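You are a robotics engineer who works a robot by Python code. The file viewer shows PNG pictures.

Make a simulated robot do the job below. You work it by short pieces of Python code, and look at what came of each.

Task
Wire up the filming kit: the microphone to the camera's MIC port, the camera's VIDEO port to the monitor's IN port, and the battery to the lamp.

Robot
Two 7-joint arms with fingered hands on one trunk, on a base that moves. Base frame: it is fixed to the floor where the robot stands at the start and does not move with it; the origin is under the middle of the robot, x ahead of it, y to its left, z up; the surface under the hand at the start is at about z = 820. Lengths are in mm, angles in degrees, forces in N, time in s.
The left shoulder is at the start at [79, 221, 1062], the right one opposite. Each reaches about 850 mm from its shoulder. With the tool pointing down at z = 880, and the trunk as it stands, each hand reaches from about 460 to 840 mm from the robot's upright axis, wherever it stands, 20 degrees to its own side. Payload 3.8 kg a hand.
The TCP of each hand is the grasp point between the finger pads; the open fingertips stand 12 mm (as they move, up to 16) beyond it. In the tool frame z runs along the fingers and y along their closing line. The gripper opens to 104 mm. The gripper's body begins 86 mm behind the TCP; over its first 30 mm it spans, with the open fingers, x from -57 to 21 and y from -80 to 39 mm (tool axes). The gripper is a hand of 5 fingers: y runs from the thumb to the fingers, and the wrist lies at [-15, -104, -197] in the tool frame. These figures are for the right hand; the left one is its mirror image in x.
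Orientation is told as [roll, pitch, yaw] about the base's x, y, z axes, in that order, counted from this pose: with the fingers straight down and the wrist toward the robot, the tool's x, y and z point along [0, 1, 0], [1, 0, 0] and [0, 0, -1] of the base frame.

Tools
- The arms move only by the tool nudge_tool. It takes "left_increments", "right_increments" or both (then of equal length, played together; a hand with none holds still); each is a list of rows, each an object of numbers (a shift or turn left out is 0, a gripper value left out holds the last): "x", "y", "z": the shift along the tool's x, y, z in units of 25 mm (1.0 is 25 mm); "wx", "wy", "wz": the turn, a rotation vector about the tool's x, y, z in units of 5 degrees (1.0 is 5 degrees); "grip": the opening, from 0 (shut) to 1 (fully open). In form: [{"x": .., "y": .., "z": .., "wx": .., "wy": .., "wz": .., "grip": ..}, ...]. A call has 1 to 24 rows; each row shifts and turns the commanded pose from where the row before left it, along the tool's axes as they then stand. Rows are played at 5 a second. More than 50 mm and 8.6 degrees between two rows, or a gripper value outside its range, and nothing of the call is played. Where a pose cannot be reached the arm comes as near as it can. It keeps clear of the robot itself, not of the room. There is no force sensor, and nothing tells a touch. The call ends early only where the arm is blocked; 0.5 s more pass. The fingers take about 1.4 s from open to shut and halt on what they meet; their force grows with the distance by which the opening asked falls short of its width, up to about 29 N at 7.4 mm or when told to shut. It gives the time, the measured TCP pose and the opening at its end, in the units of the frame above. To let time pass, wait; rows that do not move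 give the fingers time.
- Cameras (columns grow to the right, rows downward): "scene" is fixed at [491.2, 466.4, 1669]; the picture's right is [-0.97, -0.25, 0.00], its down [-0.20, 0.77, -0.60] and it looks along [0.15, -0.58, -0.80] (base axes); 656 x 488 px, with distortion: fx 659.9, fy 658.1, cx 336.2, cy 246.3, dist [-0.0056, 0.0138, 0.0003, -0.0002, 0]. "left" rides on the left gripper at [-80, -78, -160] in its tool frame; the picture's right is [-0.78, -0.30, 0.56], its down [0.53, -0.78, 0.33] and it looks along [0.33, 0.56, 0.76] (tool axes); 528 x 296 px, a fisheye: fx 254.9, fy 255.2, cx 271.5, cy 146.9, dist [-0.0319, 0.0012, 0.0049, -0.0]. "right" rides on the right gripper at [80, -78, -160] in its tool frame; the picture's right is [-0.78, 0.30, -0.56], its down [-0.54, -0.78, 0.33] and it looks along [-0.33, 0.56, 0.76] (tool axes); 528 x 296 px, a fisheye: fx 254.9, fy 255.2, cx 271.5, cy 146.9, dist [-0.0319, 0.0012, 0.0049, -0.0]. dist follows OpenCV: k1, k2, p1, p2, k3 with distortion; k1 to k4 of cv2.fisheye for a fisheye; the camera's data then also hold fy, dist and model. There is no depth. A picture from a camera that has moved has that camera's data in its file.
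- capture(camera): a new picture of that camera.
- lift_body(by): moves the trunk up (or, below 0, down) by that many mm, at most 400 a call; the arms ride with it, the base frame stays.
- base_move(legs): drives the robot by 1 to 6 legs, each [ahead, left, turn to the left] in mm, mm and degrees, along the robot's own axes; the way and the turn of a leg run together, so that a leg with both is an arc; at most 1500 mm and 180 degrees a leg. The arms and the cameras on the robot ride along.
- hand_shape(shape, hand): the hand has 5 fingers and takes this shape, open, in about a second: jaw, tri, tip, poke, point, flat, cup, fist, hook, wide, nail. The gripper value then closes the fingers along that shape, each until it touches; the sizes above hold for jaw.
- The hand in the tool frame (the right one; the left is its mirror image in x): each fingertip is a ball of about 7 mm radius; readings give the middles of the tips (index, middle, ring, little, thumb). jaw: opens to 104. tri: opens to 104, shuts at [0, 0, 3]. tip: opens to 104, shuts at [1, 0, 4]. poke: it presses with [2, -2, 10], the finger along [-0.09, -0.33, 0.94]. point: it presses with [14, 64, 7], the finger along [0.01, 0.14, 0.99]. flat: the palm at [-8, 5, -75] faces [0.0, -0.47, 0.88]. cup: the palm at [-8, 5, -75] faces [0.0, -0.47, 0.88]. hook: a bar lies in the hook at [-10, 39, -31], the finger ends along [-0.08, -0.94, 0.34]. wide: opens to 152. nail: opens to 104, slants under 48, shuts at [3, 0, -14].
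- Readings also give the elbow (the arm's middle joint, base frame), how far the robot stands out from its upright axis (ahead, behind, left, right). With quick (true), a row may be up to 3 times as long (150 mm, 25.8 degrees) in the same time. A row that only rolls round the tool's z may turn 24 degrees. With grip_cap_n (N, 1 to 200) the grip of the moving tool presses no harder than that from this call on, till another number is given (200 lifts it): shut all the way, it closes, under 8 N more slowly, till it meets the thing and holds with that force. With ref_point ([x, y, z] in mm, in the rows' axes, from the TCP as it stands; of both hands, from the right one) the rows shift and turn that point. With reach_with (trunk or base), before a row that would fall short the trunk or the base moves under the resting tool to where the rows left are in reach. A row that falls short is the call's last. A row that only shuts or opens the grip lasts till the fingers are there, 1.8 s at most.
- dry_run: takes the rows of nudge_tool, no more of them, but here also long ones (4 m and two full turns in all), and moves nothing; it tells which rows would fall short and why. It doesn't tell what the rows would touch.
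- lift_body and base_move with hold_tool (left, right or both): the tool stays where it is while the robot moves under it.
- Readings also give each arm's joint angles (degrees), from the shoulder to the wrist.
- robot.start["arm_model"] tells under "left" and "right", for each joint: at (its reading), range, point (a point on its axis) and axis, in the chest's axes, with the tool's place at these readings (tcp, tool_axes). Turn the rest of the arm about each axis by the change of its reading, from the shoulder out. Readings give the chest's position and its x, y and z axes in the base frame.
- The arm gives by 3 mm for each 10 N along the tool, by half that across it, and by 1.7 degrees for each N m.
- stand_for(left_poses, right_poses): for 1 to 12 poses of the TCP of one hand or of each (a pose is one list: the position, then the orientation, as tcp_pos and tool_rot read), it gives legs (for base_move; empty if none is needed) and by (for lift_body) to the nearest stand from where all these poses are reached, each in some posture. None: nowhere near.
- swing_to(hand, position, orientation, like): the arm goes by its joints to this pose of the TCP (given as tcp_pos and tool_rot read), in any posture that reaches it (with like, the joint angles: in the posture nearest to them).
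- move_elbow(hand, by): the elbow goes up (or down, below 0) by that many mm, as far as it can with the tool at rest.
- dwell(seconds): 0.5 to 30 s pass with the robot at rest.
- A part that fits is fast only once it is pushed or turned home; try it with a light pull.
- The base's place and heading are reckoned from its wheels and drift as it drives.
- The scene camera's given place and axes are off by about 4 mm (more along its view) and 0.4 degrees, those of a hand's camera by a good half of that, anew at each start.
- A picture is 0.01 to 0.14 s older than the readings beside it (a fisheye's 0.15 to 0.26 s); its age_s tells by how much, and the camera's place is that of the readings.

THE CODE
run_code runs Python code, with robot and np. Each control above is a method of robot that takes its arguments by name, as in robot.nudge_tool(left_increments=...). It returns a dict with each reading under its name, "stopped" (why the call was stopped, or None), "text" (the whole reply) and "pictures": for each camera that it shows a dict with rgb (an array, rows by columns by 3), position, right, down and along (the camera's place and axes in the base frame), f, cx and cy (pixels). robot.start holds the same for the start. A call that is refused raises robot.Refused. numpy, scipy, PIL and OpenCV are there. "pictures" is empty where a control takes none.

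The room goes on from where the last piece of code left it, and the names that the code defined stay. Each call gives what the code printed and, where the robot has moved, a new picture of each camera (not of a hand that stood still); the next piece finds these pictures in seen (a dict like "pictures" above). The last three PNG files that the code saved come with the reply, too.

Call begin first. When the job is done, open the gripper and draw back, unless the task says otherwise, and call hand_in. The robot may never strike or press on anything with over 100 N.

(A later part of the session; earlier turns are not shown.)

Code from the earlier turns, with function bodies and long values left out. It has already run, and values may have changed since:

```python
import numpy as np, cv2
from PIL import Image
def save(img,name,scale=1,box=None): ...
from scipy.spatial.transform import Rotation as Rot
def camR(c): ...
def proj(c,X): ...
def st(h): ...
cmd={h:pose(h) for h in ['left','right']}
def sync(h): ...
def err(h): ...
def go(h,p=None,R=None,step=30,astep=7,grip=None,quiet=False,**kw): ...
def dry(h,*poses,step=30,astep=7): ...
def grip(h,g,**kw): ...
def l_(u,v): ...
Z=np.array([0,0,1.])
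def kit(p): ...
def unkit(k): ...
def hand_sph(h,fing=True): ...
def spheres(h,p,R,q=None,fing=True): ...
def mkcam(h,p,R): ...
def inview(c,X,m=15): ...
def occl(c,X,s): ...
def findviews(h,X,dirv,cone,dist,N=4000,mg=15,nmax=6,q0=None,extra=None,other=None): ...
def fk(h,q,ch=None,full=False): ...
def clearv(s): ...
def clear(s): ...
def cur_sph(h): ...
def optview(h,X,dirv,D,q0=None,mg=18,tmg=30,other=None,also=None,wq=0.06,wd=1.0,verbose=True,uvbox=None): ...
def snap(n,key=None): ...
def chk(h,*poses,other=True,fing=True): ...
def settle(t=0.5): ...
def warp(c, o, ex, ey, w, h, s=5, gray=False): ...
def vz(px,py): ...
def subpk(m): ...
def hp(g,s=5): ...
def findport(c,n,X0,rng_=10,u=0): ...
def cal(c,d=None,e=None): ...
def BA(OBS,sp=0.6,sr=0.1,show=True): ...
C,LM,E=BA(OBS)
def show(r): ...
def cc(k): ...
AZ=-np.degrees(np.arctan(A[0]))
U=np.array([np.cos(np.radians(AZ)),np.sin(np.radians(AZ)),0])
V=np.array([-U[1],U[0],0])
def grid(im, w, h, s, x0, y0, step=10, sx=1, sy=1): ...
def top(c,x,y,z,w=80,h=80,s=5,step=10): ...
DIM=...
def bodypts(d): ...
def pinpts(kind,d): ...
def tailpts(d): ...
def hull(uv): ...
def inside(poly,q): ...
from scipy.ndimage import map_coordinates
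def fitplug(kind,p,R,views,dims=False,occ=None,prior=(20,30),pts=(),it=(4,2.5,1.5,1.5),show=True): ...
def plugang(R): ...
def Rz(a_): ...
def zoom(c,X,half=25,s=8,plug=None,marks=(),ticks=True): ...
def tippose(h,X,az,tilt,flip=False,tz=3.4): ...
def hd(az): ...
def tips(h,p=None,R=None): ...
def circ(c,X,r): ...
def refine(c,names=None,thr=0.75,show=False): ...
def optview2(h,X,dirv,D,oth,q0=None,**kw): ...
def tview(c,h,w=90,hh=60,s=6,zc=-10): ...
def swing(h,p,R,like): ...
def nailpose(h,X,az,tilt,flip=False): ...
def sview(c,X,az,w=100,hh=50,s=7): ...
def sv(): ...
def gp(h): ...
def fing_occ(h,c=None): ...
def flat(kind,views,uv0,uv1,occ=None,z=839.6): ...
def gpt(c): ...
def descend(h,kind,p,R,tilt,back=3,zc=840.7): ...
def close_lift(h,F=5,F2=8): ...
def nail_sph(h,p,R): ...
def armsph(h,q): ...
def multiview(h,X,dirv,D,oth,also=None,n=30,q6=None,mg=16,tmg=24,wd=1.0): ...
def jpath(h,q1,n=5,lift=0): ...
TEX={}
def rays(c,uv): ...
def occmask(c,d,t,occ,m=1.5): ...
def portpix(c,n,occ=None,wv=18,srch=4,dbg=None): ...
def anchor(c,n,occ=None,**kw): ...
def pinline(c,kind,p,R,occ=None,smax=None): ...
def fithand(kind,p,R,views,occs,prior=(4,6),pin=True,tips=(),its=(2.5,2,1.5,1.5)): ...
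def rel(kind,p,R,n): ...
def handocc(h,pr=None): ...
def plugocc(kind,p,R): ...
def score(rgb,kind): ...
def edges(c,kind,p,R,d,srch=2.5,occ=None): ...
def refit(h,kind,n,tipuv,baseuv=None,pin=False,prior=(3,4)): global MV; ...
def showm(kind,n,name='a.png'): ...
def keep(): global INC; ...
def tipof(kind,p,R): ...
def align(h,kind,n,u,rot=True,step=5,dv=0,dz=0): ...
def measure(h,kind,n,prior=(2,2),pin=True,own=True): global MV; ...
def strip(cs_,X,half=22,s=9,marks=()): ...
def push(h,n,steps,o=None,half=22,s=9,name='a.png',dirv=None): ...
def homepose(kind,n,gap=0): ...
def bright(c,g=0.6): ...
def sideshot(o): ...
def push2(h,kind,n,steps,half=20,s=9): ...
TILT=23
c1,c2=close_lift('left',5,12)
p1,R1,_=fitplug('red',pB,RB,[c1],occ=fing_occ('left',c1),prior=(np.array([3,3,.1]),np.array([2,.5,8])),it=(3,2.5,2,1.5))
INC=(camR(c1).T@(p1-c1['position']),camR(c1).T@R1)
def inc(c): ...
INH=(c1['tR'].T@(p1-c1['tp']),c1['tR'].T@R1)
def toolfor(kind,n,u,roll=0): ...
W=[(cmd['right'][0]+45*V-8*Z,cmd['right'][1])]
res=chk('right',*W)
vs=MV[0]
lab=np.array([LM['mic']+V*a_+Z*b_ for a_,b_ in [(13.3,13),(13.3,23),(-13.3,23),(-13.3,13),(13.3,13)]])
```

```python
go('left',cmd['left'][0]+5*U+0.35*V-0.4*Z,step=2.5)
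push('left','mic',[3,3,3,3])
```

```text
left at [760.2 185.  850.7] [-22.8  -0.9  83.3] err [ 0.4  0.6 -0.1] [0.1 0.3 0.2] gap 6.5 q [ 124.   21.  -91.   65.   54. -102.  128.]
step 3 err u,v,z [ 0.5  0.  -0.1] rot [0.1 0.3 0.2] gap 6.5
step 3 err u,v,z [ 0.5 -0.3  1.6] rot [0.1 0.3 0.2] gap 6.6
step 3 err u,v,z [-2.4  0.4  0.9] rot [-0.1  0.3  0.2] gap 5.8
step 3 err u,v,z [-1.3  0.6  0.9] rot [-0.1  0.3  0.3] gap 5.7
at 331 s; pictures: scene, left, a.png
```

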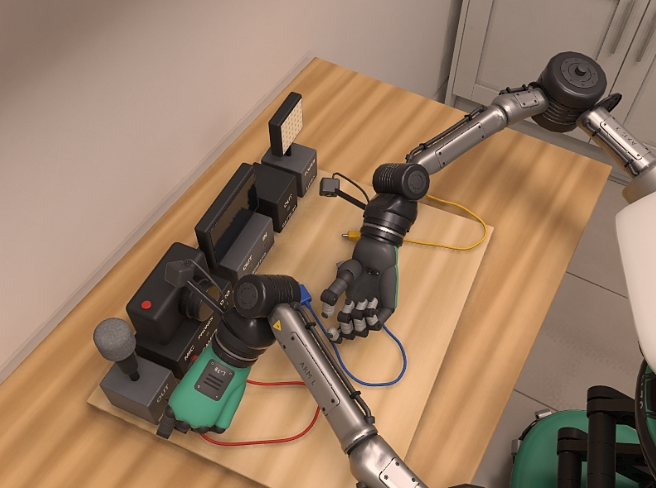

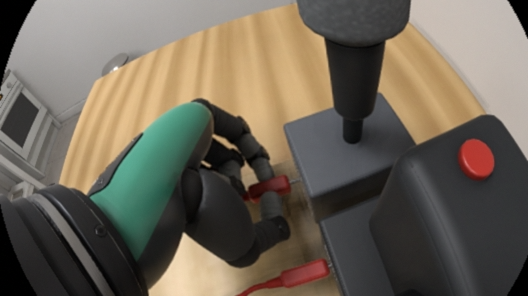

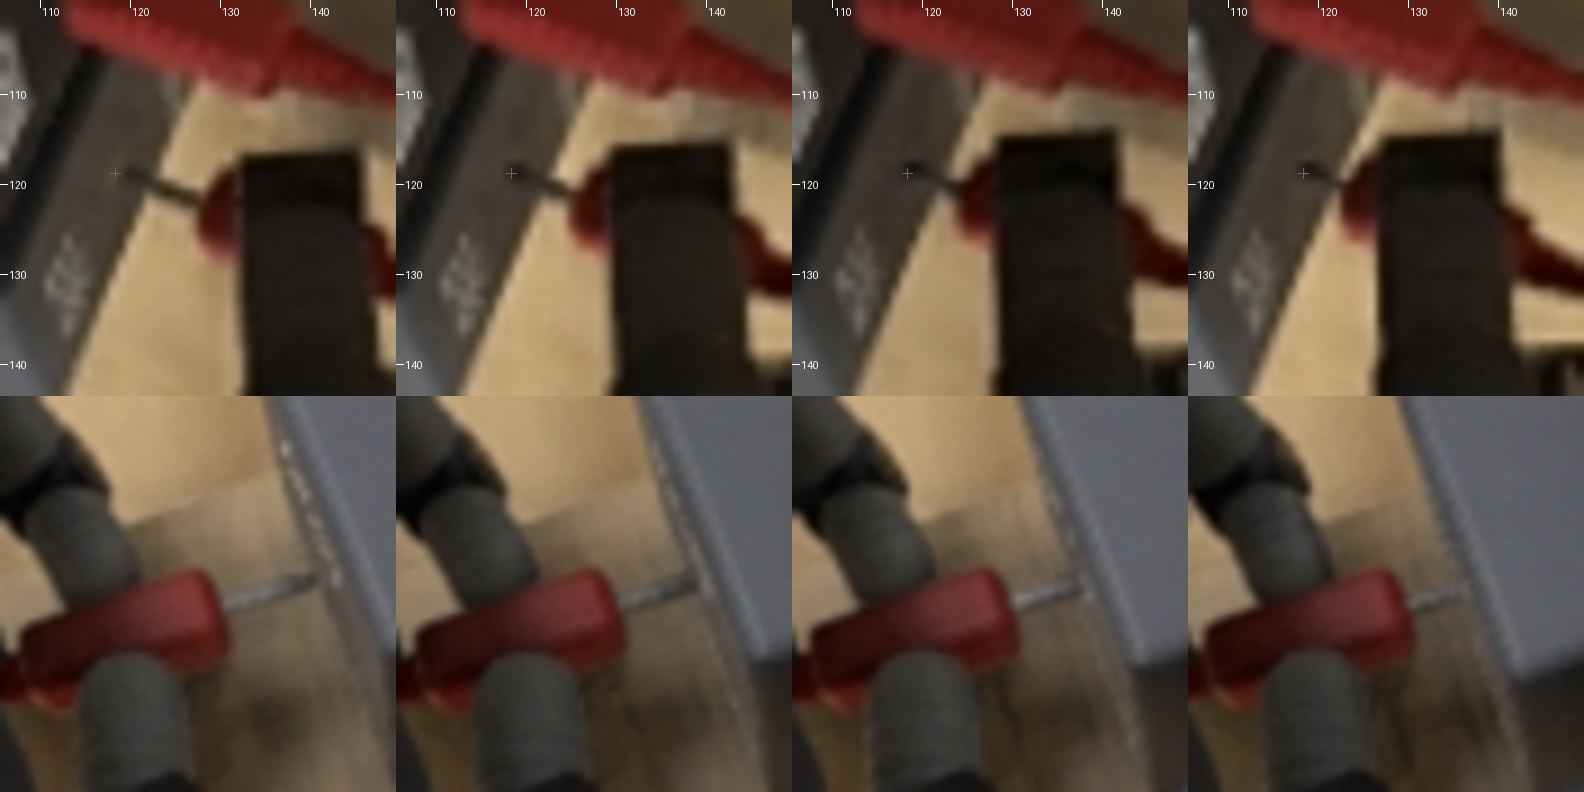

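```python
push2('left','red','mic',[3,3,2,1.5])
```

```text
step 3 err u,v,z [-3.1  2.2  1.1] rot [-0.1  0.3  0.2] gap 5.3 [-4.1, 8.4, -13.4] [-2.5, -12.7, -14.3]
step 3 err u,v,z [-2.6 -0.3  1.8] rot [-0.1  0.3  0.2] gap 5.2 [-4.1, 8.4, -13.4] [-2.4, -12.3, -14.4]
step 2 err u,v,z [-4.1 -0.8  1.9] rot [-0.1  0.3  0.2] gap 5.2 [-4.1, 8.4, -13.4] [-2.4, -11.9, -15.9]
step 1.5 err u,v,z [-2.6  0.6  1.3] rot [-0.2  0.2  0.2] gap 5.2 [-4.1, 8.4, -13.4] [-3.5, -11.7, -14.9]
at 336 s; pictures: scene, left, a.png
```

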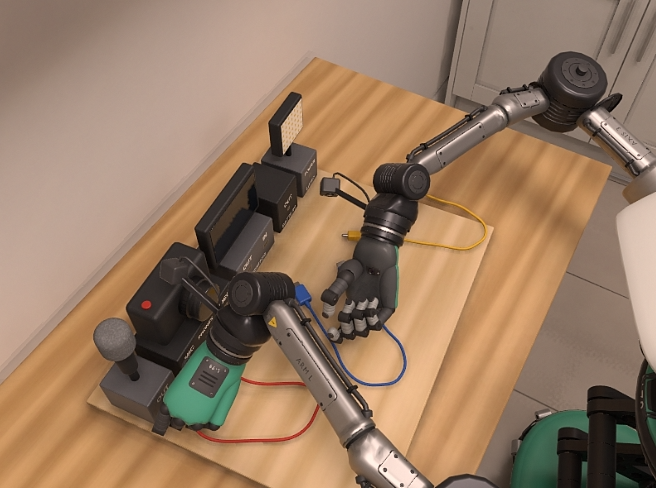

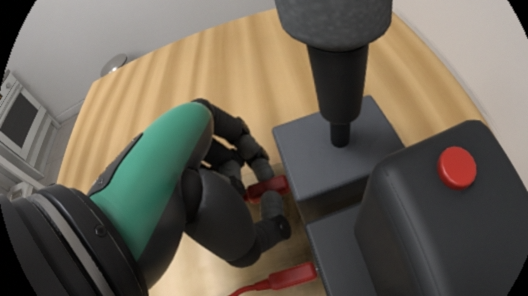

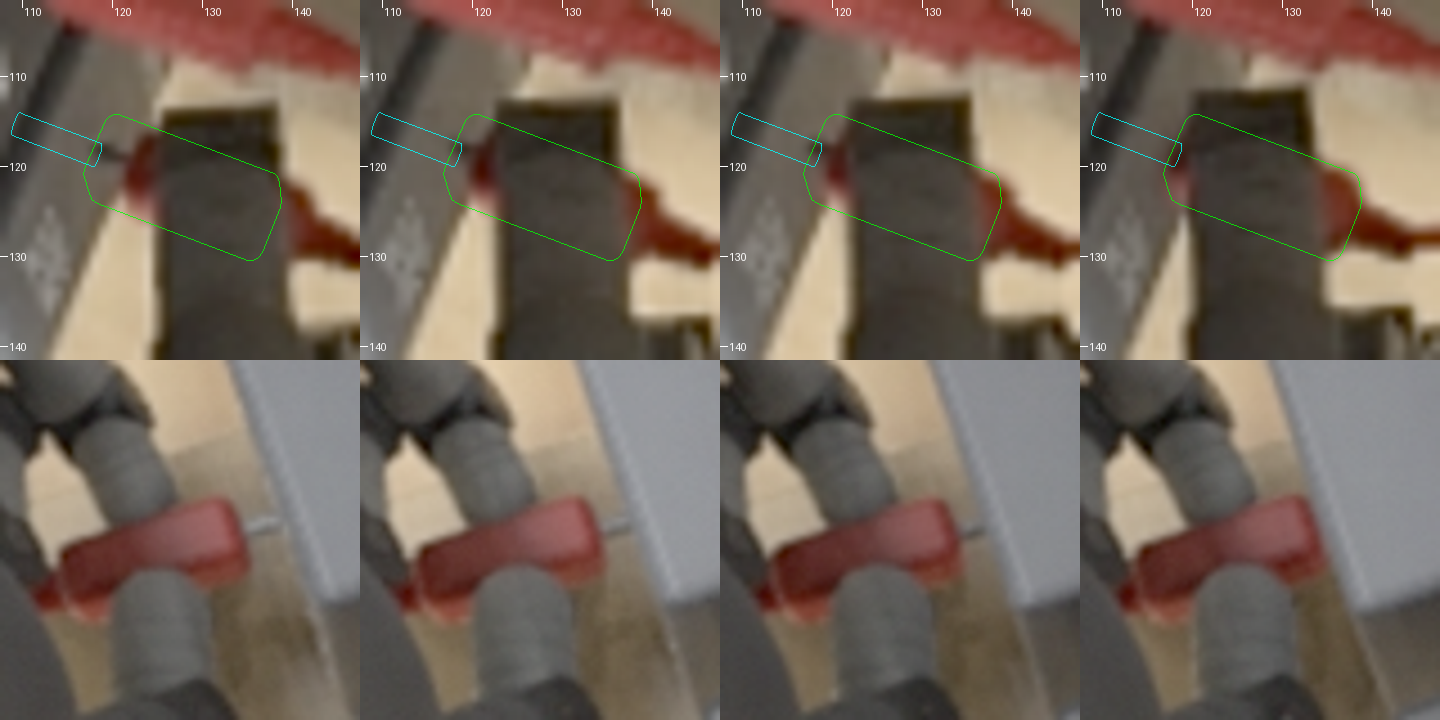

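```python
def release(h,kind,n,g=0.24,steps=(1.2,-2,-1.7)):
    o='right' if h=='left' else 'left'; hp_=homepose(kind,n)
    push2(h,kind,n,steps); im1=np.array(Image.open('a.png'))[:360]
    grip(h,g); settle()
    go(h,cmd[h][0]-7*U+20*Z,step=6); go(h,cmd[h][0]-35*U+15*Z,step=12); settle(); a2=sideshot(o)
    save(np.hstack([im1,zoom(bright(a2),hp_[0],20,9,(kind,*hp_))]),'a.png')
release('left','red','mic')
```

```text
step 1.2 err u,v,z [-5.   0.2  2. ] rot [0.  0.1 0.5] gap 5.2 [-4.1, 8.4, -13.4] [-3.5, -11.7, -14.9]
step -2 err u,v,z [-3.3  0.1  1.9] rot [0.  0.1 0.4] gap 5.2 [-3.9, 8.2, -13.1] [-3.5, -11.7, -14.9]
step -1.7 err u,v,z [-1.3 -1.1  1.6] rot [-0.1  0.3  0.1] gap 5.0 [-3.9, 8.2, -13.1] [-4.1, -13.3, -15.0]
left gap 25.1 [[-2.7, 19.9, -13.2], [7.2, -3.6, -47.3], [24.3, -8.0, -57.4], [36.3, -8.0, -62.8], [-1.7, -21.2, -15.3]]
left at [771.9 182.9 871.9] [-22.8  -0.8  83.2] err [0.3 0.5 1.1] [-0.   0.4  0.1] gap 25.1 q [ 125.   18.  -89.   59.   53. -102.  124.]
left at [735.6 188.1 886.7] [-22.9  -0.8  83.3] err [-1.5  0.1  0.9] [-0.1  0.3  0.2] gap 25.1 q [ 127.   24.  -89.   72.   55. -107.  129.]
at 343 s; pictures: scene, left, a.png
```

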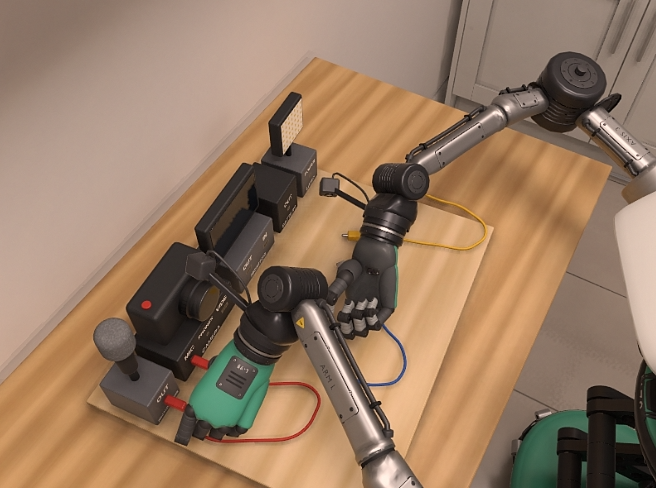

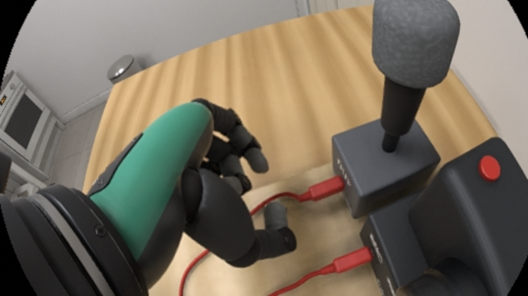

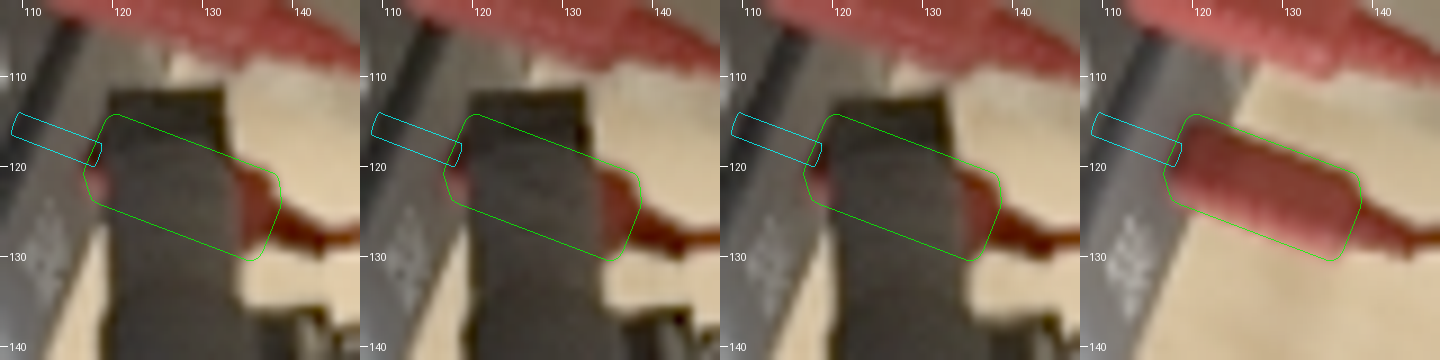

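```python
Rview=cmd['right'][1].copy()
W=[((585,-80,950),Rview),((570,-230,965),Rview)]
res=chk('right',*W); print(dry('right',*W))
for w in W:
    if not go('right',*w,step=25): break
settle(); cs=cal(snap('scene')); cr=cal(snap('right'))
pA,RA,_=fitplug('blue',(670.2,-37.9,839.6),Rz(-45),[cs],prior=(np.array([4,4,.1]),np.array([.3,.3,8])))
az=plugang(RA)[0]%360; TILT=23
g=nailpose('left',np.array([*(pA-3*hd(az))[:2],841.5]),az,TILT)
ins=nailpose('left',LM['VID']-17.5*U+4*Z,AZ,TILT)
W=[nailpose('left',(690,150,925),AZ-15,TILT),nailpose('left',(665,-20,915),320,TILT),(g[0]+35*Z,g[1]),g,(g[0]+25*Z,g[1]),(ins[0]-40*U,ins[1]),ins]
res=chk('left',*W,fing=False); print(dry('left',*W))
```

```text
seg table/dev/other [42. 76. 72.] ikerr 0.0 jmargin 23 q [126.  65. -88. 105. 141. -57. 143.]
  seg table/dev/other [ 60.  79. 161.] ikerr 0.0 jmargin 18 q [119.  78. -77.  96. 146. -78. 132.]
every row is in reach
right fingertips at the last pose, as now bent (base frame): [[564.0, -240.0, 944.0], [549.0, -273.0, 965.0], [531.0, -278.0, 971.0], [520.0, -281.0, 974.0], [571.0, -248.0, 982.0]]
right at [585.5 -81.4 947.1] [-117.1   76.5  137.9] err [ 0.5 -1.4 -2.9] [0.2 0.1 0.1] gap 25.5 q [130.  65. -93. 105. 144. -56. 141.]
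right at [ 569.  -229.4  963.6] [-117.1   76.5  137.9] err [-1.   0.6 -1.4] [0.2 0.1 0.1] gap 25.5 q [126.  78. -87.  96. 148. -77. 130.]
blue c [670.2 -37.9 839.6] az/el/roll [-45.  -0.   0.] n [0] rms 0.0 
  seg table/dev/other [ 67.  65. 272.] ikerr 0.0 jmargin 10 q [ 131.   32.  -89.   89.   61. -102.  124.]
  seg table/dev/other [ 69.  65. 147.] ikerr 0.0 jmargin 14 q [135.  13. -93.  83.  67. -95. 125.]
  seg table/dev/other [ 30.  60. 115.] ikerr 0.0 jmargin 23 q [132.  12. -95.  85.  65. -90. 125.]
  seg table/dev/other [ -5.  60. 101.] ikerr 0.0 jmargin 26 q [129.  13. -97.  87.  62. -88. 128.]
  seg table/dev/other [  8.  60. 106.] ikerr 0.0 jmargin 26 q [131.  13. -96.  86.  64. -89. 126.]
  seg table/dev/other [ 21.  46. 119.] ikerr 0.0 jmargin 12 q [ 131.    3. -101.   63.   70. -103.  142.]
  seg table/dev/other [ 22.   6. 123.] ikerr 0.0 jmargin 14 q [ 129.   -6. -103.   44.   69.  -98.  133.]
every row is in reach
left fingertips at the last pose, as now bent (base frame): [[750.0, 47.0, 867.0], [724.0, 27.0, 895.0], [705.0, 27.0, 896.0], [693.0, 28.0, 898.0], [743.0, 8.0, 869.0]]
at 347 s; pictures: scene, right
```

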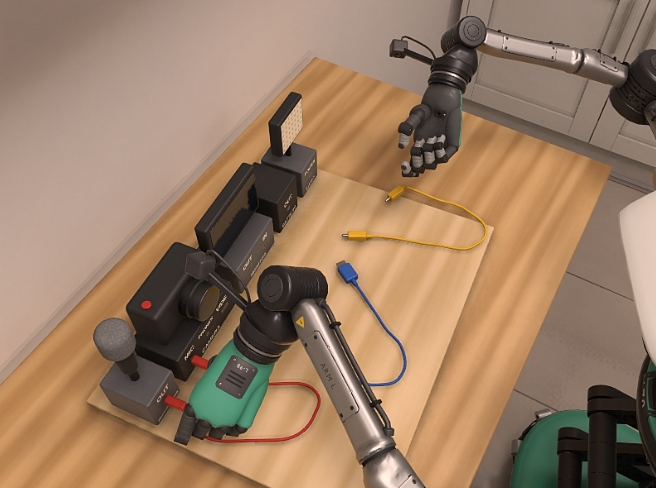

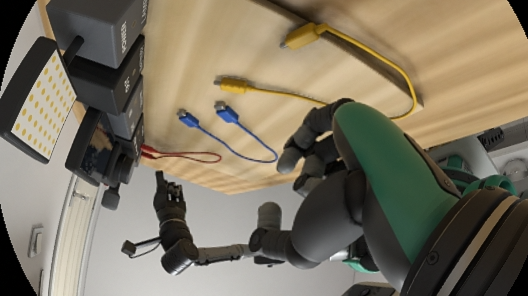

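```python
for w in W[:3]:
    if not go('left',*w,step=22): break
grip('left',0.31,grip_cap_n=5)
c0,c1,pA,RA=descend('left','blue',pA,RA,TILT,zc=840.5)
save(np.hstack([zoom(c,gpt(c),45,7,('blue',pA,RA)) for c in (c0,c1)]),'a.png')
```

```text
left at [691.2 149.4 911.9] [-22.8   0.4  65.7] err [-1.4  0.6  1.4] [-0.3  0.3 -0.1] gap 25.1 q [ 128.   32.  -84.   89.   58. -105.  122.]
left at [665.9 -21.9 902.4] [-22.7   0.3  50.3] err [-1.3 -0.   1.9] [-0.   0.4  0.3] gap 25.1 q [ 127.   12.  -84.   83.   59. -101.  122.]
left at [669.6 -40.2 864. ] [-23.    0.3  45.2] err [-0.5 -2.4  2. ] [-0.2  0.2  0.2] gap 25.1 q [126.  12. -85.  85.  57. -97. 121.]
left gap 32.1 [[-2.2, 23.3, -13.7], [7.9, -4.3, -46.6], [25.3, -7.4, -54.9], [35.9, -7.4, -62.2], [-1.7, -23.4, -14.7]]
left at [669.7 -40.2 850.9] [-23.2   0.2  45.2] err [-0.4 -2.4  2.9] [-0.3 -0.   0.2] gap 32.1 q [124.  13. -86.  86.  56. -96. 122.]
left at [667.7 -38.6 837.2] [-23.    0.3  45.1] err [-2.4 -0.8  3.2] [-0.2  0.2  0.1] gap 32.1 q [123.  13. -88.  87.  56. -95. 124.]
blue c [671.4 -37.4 839.7] az/el/roll [-45.9   0.1   0. ] n [60] rms 0.45 
offset [-1.3 -1.5  3.3]
left at [672.7 -36.7 829.1] [-23.1   0.3  44.4] err [ 0.1 -0.9  2.4] [-0.3  0.1  0.3] gap 32.1 q [123.  14. -88.  87.  55. -94. 123.]
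left at [671.2 -36.1 828.1] [-23.2   0.3  44.3] err [-1.4 -0.3  5.4] [-0.4  0.1  0.2] gap 32.5 q [122.  14. -88.  88.  55. -93. 123.]
at 357 s; pictures: scene, left, a.png
```

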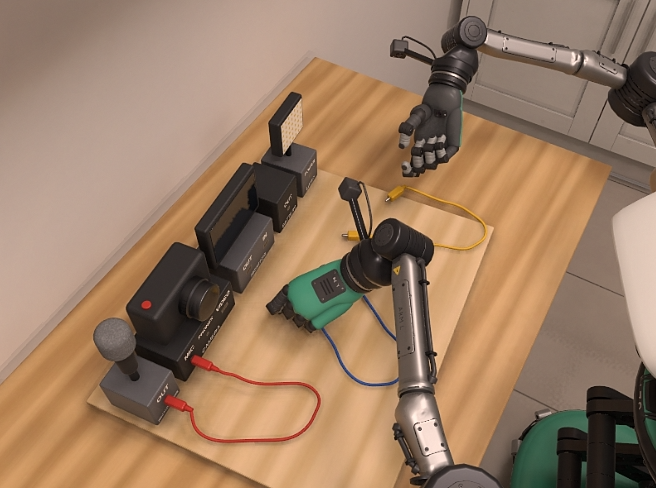

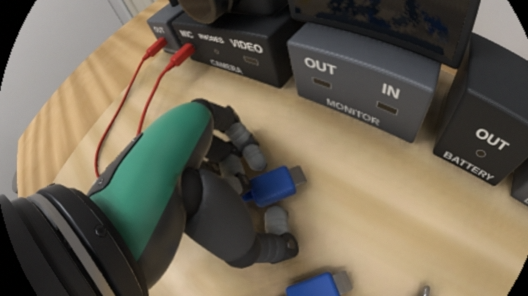

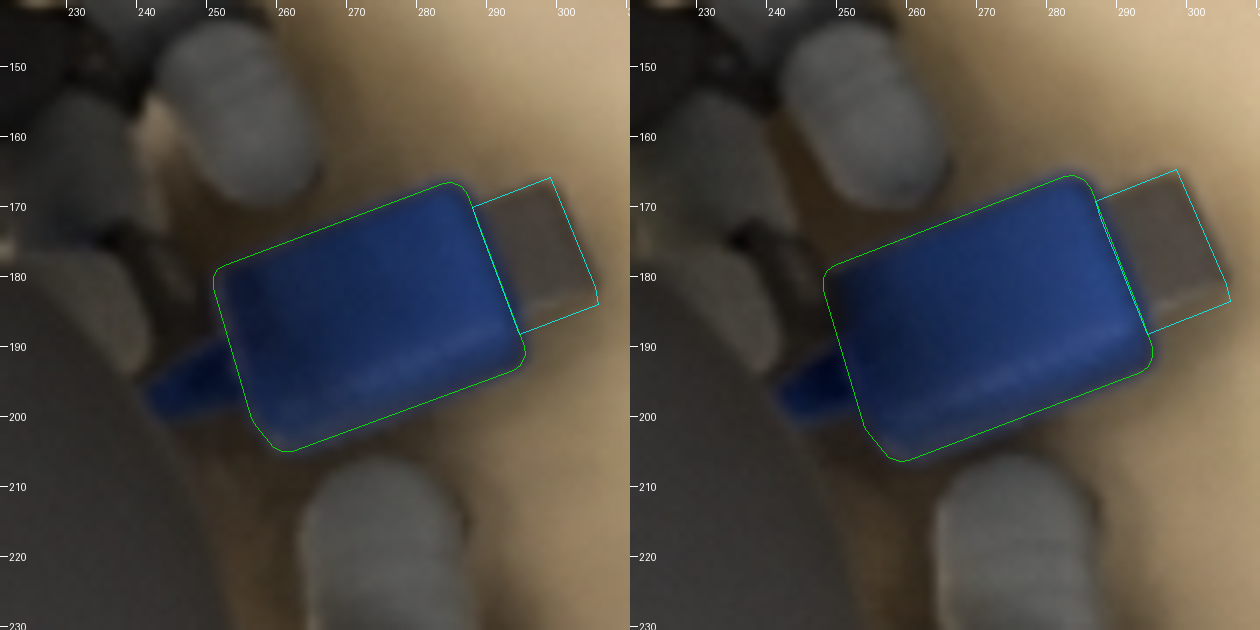

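```python
def pickup(h,kind,p,R,F2=12):
    global INC,INH
    c1,c2=close_lift(h,5,F2)
    p1,R1,_=fitplug(kind,p,R,[c1],occ=fing_occ(h,c1),prior=(np.array([3,3,.1]),np.array([.7,.5,8])),it=(3,2.5,2,1.5))
    INC=(camR(c1).T@(p1-c1['position']),camR(c1).T@R1); INH=(c1['tR'].T@(p1-c1['tp']),c1['tR'].T@R1)
    save(np.hstack([zoom(c,gpt(c),45,7,(kind,*inc(c))) for c in (c1,c2)]),'a.png'); return c1,c2
c1,c2=pickup('left','blue',pA,RA)
```

```text
left gap 22.9 [[-3.1, 16.0, -14.7], [7.9, -4.3, -46.6], [25.3, -7.4, -54.9], [35.9, -7.4, -62.2], [-2.5, -19.0, -15.0]]
left at [671.7 -36.3 834.9] [-23.1   0.3  44.3] err [-0.9 -0.5  2.2] [-0.3  0.1  0.2] gap 16.0 q [123.  14. -87.  87.  55. -94. 122.]
left gap 15.7 [[-3.1, 15.3, -13.3], [8.0, -2.0, -55.1], [24.7, -5.0, -63.5], [35.5, -5.6, -69.7], [-2.3, -17.8, -15.1]]
blue c [671.3 -38.3 839.8] az/el/roll [-46.7   0.7   0. ] n [51] rms 0.36
at 361 s; pictures: scene, left, a.png
```

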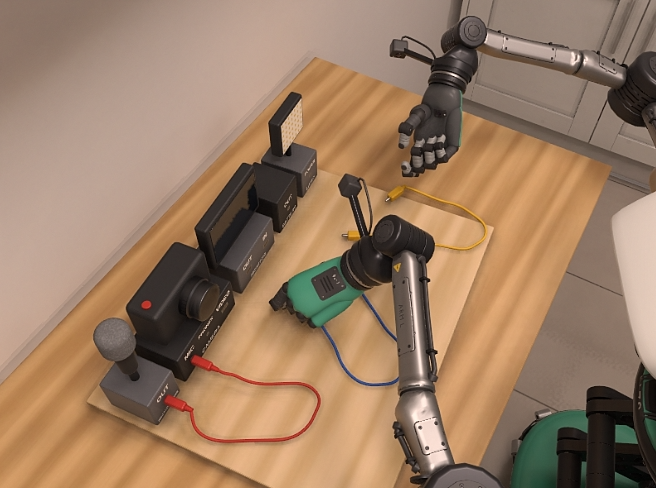

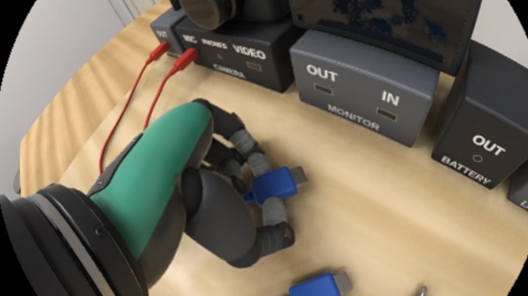

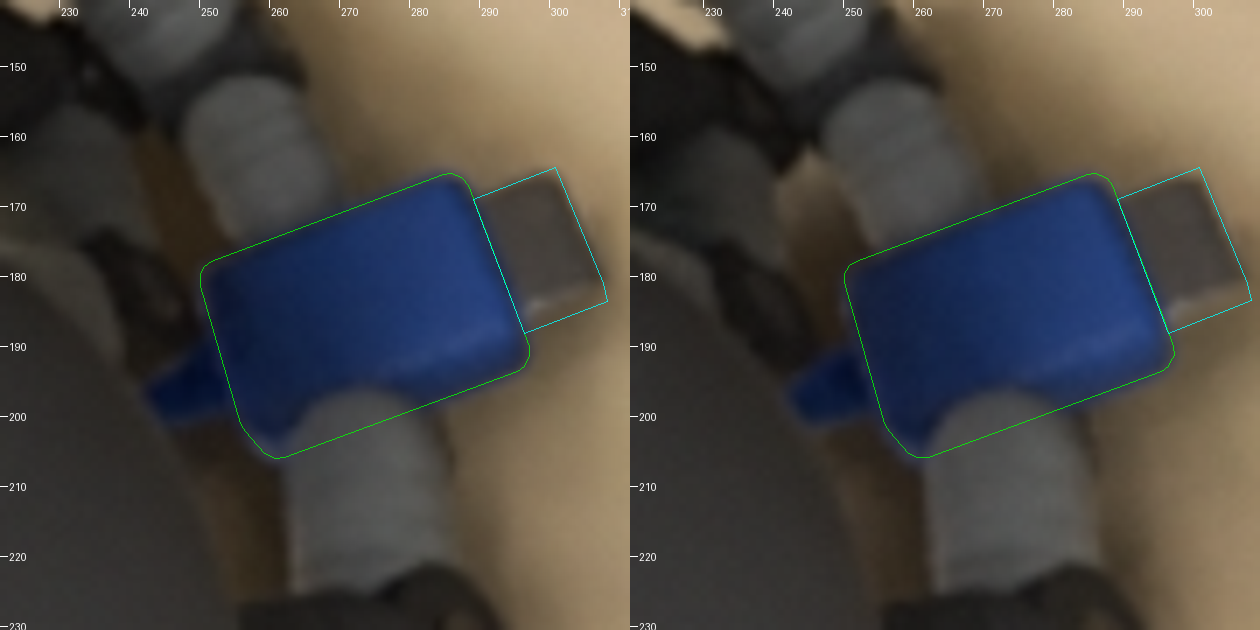

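```python
W=[(cmd['left'][0]+22*Z,cmd['left'][1]),toolfor('blue','VID',-28)]
res=chk('left',*W,fing=False)
for w in W:
    if not go('left',*w,step=8,astep=3): break
grip('left',0.0,grip_cap_n=20)
pv=np.array([600,15,935.])-89*V
W=[((pv-70*V+10*Z),Rview),(pv,Rview)]
res=chk('right',*W); print(dry('right',*W))
if all(min(m)>15 and e<2 for m,e in res):
    for w in W: go('right',*w,step=15)
settle(); pp,RR,t=measure('left','blue','VID',prior=(3,3))
```

```text
seg table/dev/other [ 12.  58. 110.] ikerr 0.0 jmargin 21 q [126.  13. -88.  86.  58. -94. 121.]
  seg table/dev/other [ 20.  46. 120.] ikerr 0.0 jmargin 8 q [ 130.    3.  -97.   62.   65. -107.  141.]
left at [672.1 -35.7 856.6] [-23.1   0.3  44.3] err [-0.5  0.1  1.9] [-0.3  0.1  0.2] gap 15.6 q [124.  13. -86.  86.  56. -96. 121.]
left at [711.   34.7 853.1] [-22.1   0.3  81.8] err [-0.9 -0.1  1.9] [-0.1  0.4 -0. ] gap 15.6 q [ 123.    3.  -87.   62.   55. -111.  138.]
left gap 15.6 [[-3.1, 15.3, -13.3], [8.3, -1.5, -57.4], [25.0, -4.9, -65.4], [37.3, -4.5, -70.0], [-2.0, -17.2, -15.0]]
  seg table/dev/other [56. 95. 54.] ikerr 0.0 jmargin 17 q [123.  73. -86. 105. 143. -64. 137.]
  seg table/dev/other [46. 78. 19.] ikerr 0.0 jmargin 23 q [121.  64. -85. 106. 138. -55. 144.]
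every row is in reach
right fingertips at the last pose, as now bent (base frame): [[580.0, -83.0, 914.0], [565.0, -116.0, 936.0], [547.0, -121.0, 942.0], [536.0, -124.0, 944.0], [587.0, -90.0, 953.0]]
right at [ 572.4 -141.1  944.6] [-117.    76.5  138.1] err [-2.2  0.9 -0.4] [0.2 0.1 0.2] gap 25.5 q [126.  73. -88. 105. 144. -63. 137.]
right at [583.2 -72.1 934.4] [-117.    76.5  138.1] err [-2.6  0.8 -0.6] [0.2 0.1 0.2] gap 25.5 q [124.  64. -88. 106. 140. -55. 143.]
  anchor left [-1.22, -3.4] 0.88
  anchor right [1.54, 1.19] 0.91
  fit n [29, 7] [0, 0] rms 0.76
  tip u,v,z [-30.28, -2.67, 0.34]  yaw/pitch/roll [-0.1, 0.7, -0.9]
  in-hand image shift of tip [-0.09, 0.35]
at 369 s; pictures: scene, right, left, a.png
```

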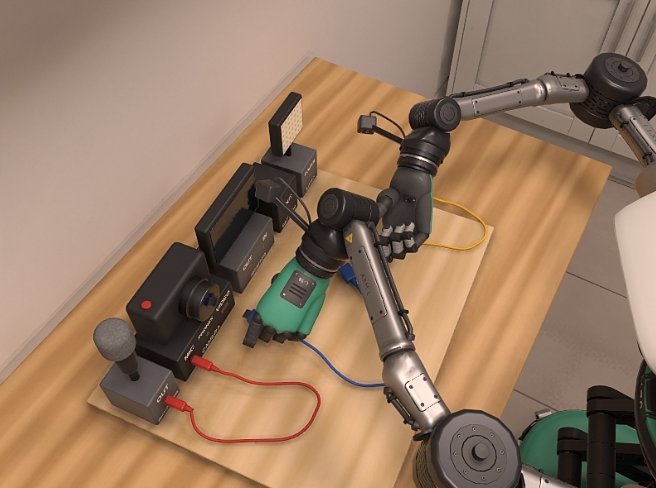

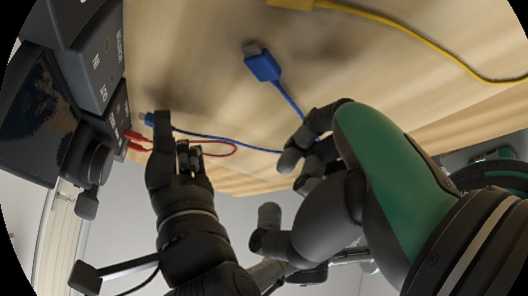

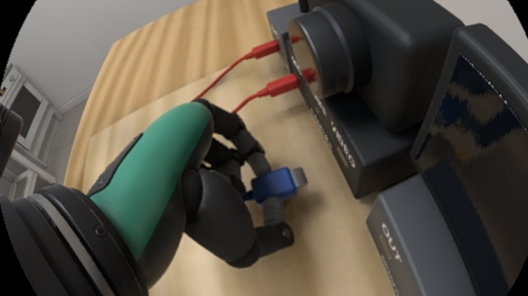

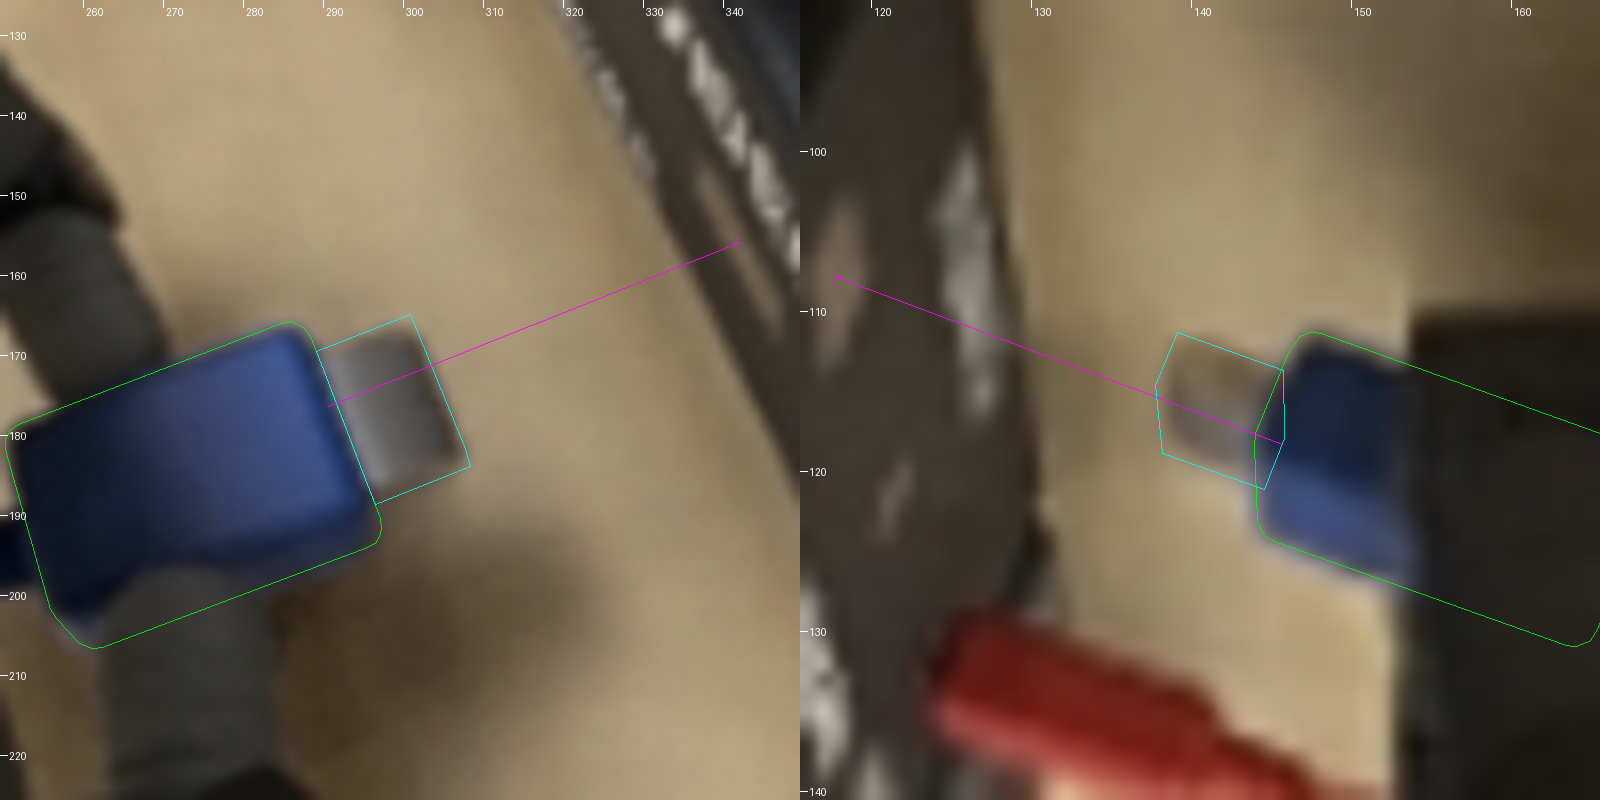

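```python
DIM['blue']['pl']=8.6
keep(); align('left','blue','VID',-16); pp,RR,t=measure('left','blue','VID')
```

```text
left at [726.6  35.1 854.4] [-21.6  -0.6  81.8] err [-0.1 -0.2  3.2] [-0.1  0.3 -0.1] gap 15.5 q [ 124.    0.  -88.   54.   54. -110.  134.]
  anchor left [-0.45, -5.44] 0.78
  anchor right [1.59, 1.13] 0.89
  fit n [30, 3] [0, 0] rms 0.71
  tip u,v,z [-15.36, 1.29, 1.23]  yaw/pitch/roll [0.7, 0.2, 0.4]
  in-hand image shift of tip [0.17, -0.22]
at 371 s; pictures: scene, left, a.png
```

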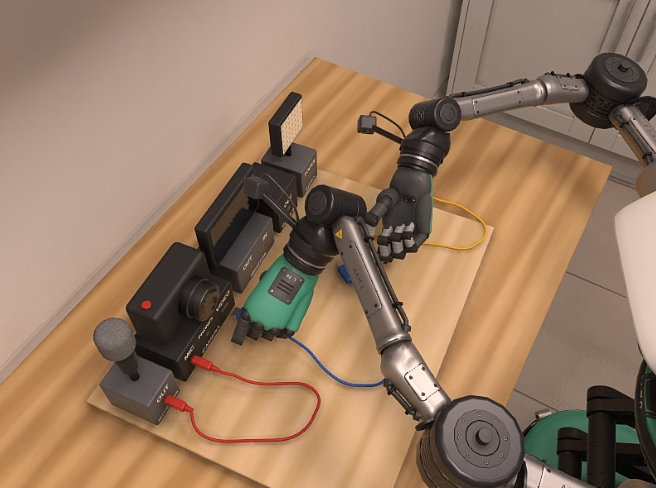

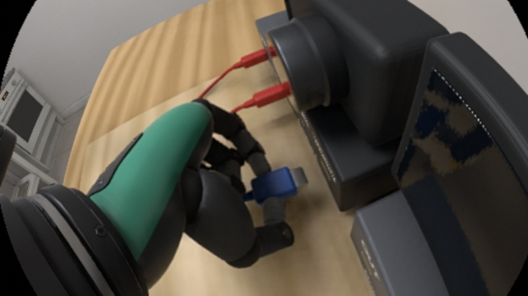

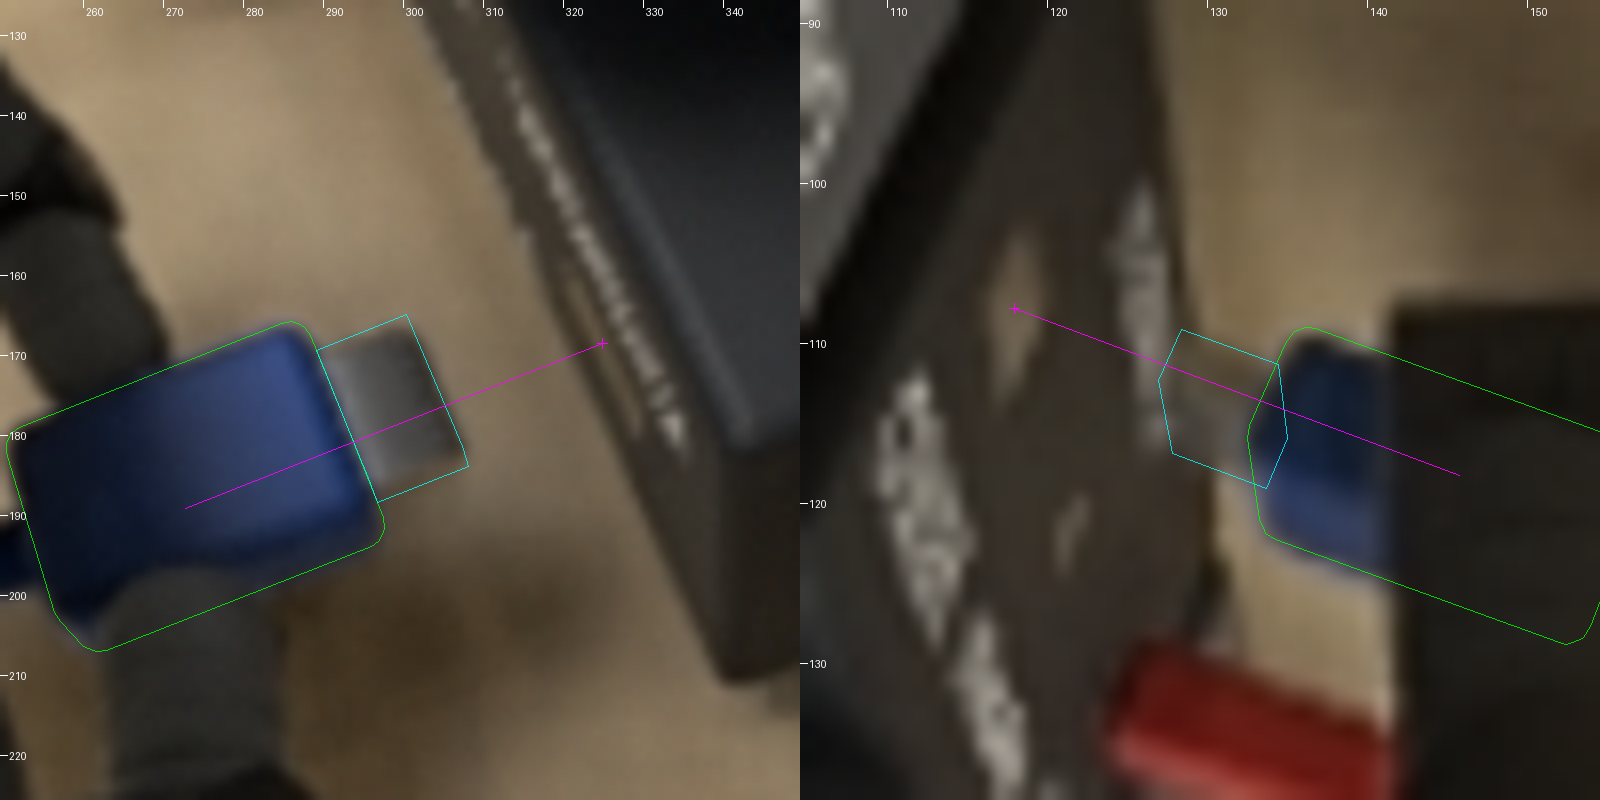

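```python
def portprofile(c,n,w=16):
    g=c['rgb'].astype(np.float32); g=g[...,0]*1.5-g[...,2]*.5; vs_=np.arange(-w,w+.01,.25); out=[]
    for dz in (-1.5,0,1.5):
        uv=proj(c,[LM[n]+V*v_+Z*dz for v_ in vs_]); out.append(map_coordinates(g,[uv[:,1],uv[:,0]],order=1))
    pr=np.mean(out,0); bg=(pr[:8].mean()+pr[-8:].mean())/2; top_=np.median(pr[np.abs(vs_)<2.5]); al=(pr-bg)/(top_-bg); i0=len(vs_)//2
    l=i0
    while l>0 and al[l]>.5:l-=1
    r=i0
    while r<len(al)-1 and al[r]>.5:r+=1
    print('  port ends v',vs_[l],vs_[r],'centre',(vs_[l]+vs_[r])/2,'contrast',round(top_-bg,1)); print(np.round(pr[::4])); return (vs_[l]+vs_[r])/2
portprofile(MV[0][0],'VID')
save(np.vstack([grid(warp(bright(MV[0][0]),LM['VID']+6*Z,-V,Z,44,44,10),44,44,10,0,6,10,sx=-1),grid(np.repeat(cv2.resize(TEX['VID'],(440,440)).clip(0,255).astype(np.uint8)[...,None],3,2),44,44,10,0,6,10,sx=-1)]),'a.png')
```

```text
port ends v -9.0 8.5 centre -0.25 contrast 35.7
[ 60.  61.  59.  57.  57.  59.  65.  79.  95.  97.  97.  94.  95.  95.  98.  98. 100. 102. 103. 103. 104. 102. 100.  92.  85.  79.  73.  69.  69.  69.  69.
  69.  69.]
at 371 s; pictures: a.png
```

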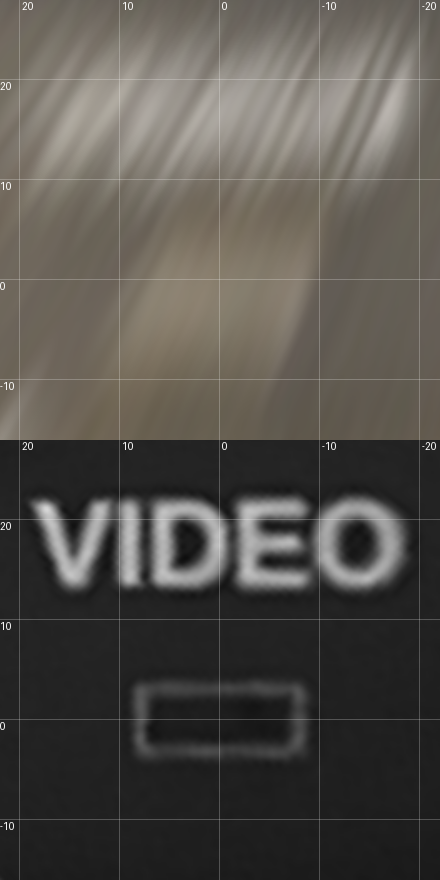

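```python
go('left',cmd['left'][0]+7*U-1.3*V-1.1*Z,step=3); settle(.6); pp,RR,t=measure('left','blue','VID'); portprofile(MV[0][0],'VID')
```

```text
left at [732.8  31.5 852.4] [-21.6  -0.6  81.8] err [-0.6 -1.4  2.3] [-0.1  0.3 -0.1] gap 15.5 q [ 123.   -2.  -88.   51.   54. -108.  132.]
  anchor left [2.37, -3.2] 0.63
  anchor right [1.55, 1.12] 0.9
  fit n [27, 2] [0, 0] rms 0.56
  tip u,v,z [-8.27, -0.04, 0.21]  yaw/pitch/roll [0.8, 0.1, 0.2]
  in-hand image shift of tip [0.08, -0.21]
  port ends v -7.75 11.0 centre 1.625 contrast 20.7
[ 62.  62.  64.  63.  64.  66.  68.  74.  78.  85.  93.  95.  93.  90.  87.  89.  91.  94.  96.  97.  99. 101. 102.  99.  93.  87.  84.  80.  78.  78.  77.
  78.  78.]
at 373 s; pictures: scene, left, a.png
```

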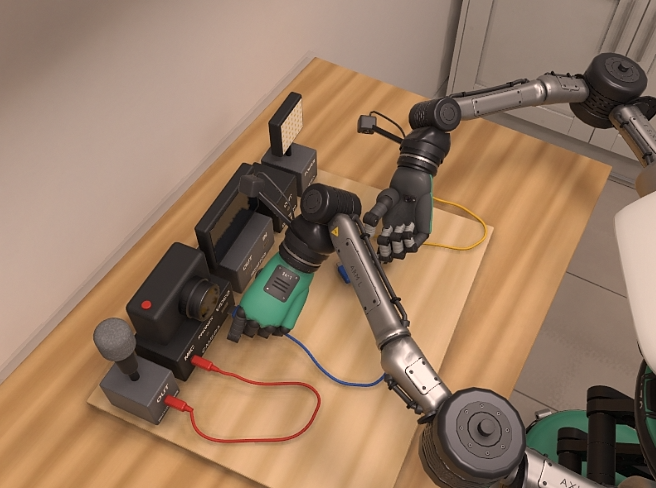

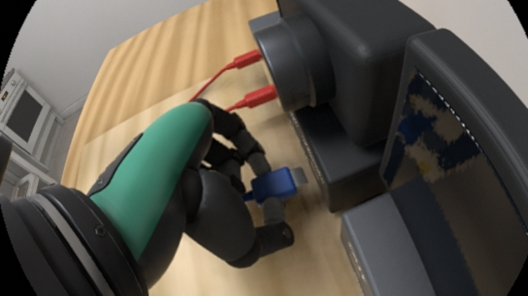

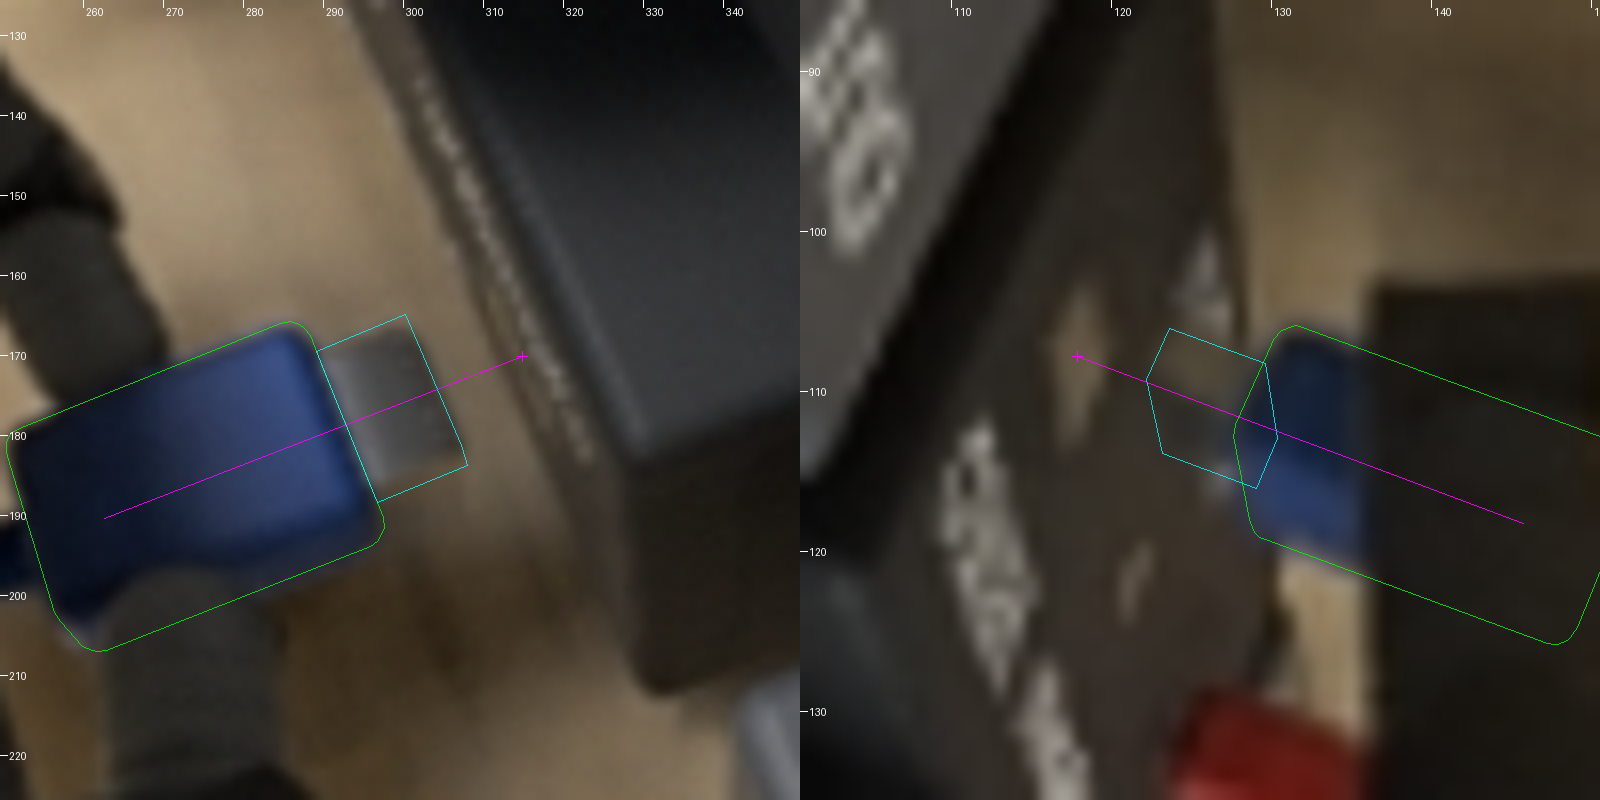

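```python
go('left',cmd['left'][0]+4*U+0.15*V-0.15*Z,step=2)
push2('left','blue','VID',[3,2.5,2.5,2.5])
```

```text
left at [737.5  31.8 851. ] [-21.7  -0.5  81.7] err [ 0.2 -0.6  1. ] [-0.2  0.2 -0.2] gap 15.1 q [ 123.   -3.  -88.   49.   53. -107.  132.]
step 3 err u,v,z [-1.3  0.1  2.5] rot [-0.1  0.2 -0.2] gap 15.1 [-3.1, 14.3, -13.0] [-3.0, -16.9, -14.3]
step 2.5 err u,v,z [-2.1 -0.1  3.9] rot [-0.1  0.2 -0.2] gap 15.1 [-3.1, 14.3, -13.0] [-3.0, -16.9, -14.3]
step 2.5 err u,v,z [0.1 0.3 1.2] rot [-0.1  0.2 -0.2] gap 14.6 [-2.6, 14.9, -12.7] [-2.2, -15.7, -15.1]
step 2.5 err u,v,z [-0.6 -0.4  2.2] rot [-0.3  0.2 -0.1] gap 13.9 [-2.8, 15.7, -12.8] [-3.2, -16.9, -13.7]
at 379 s; pictures: scene, left, a.png
```

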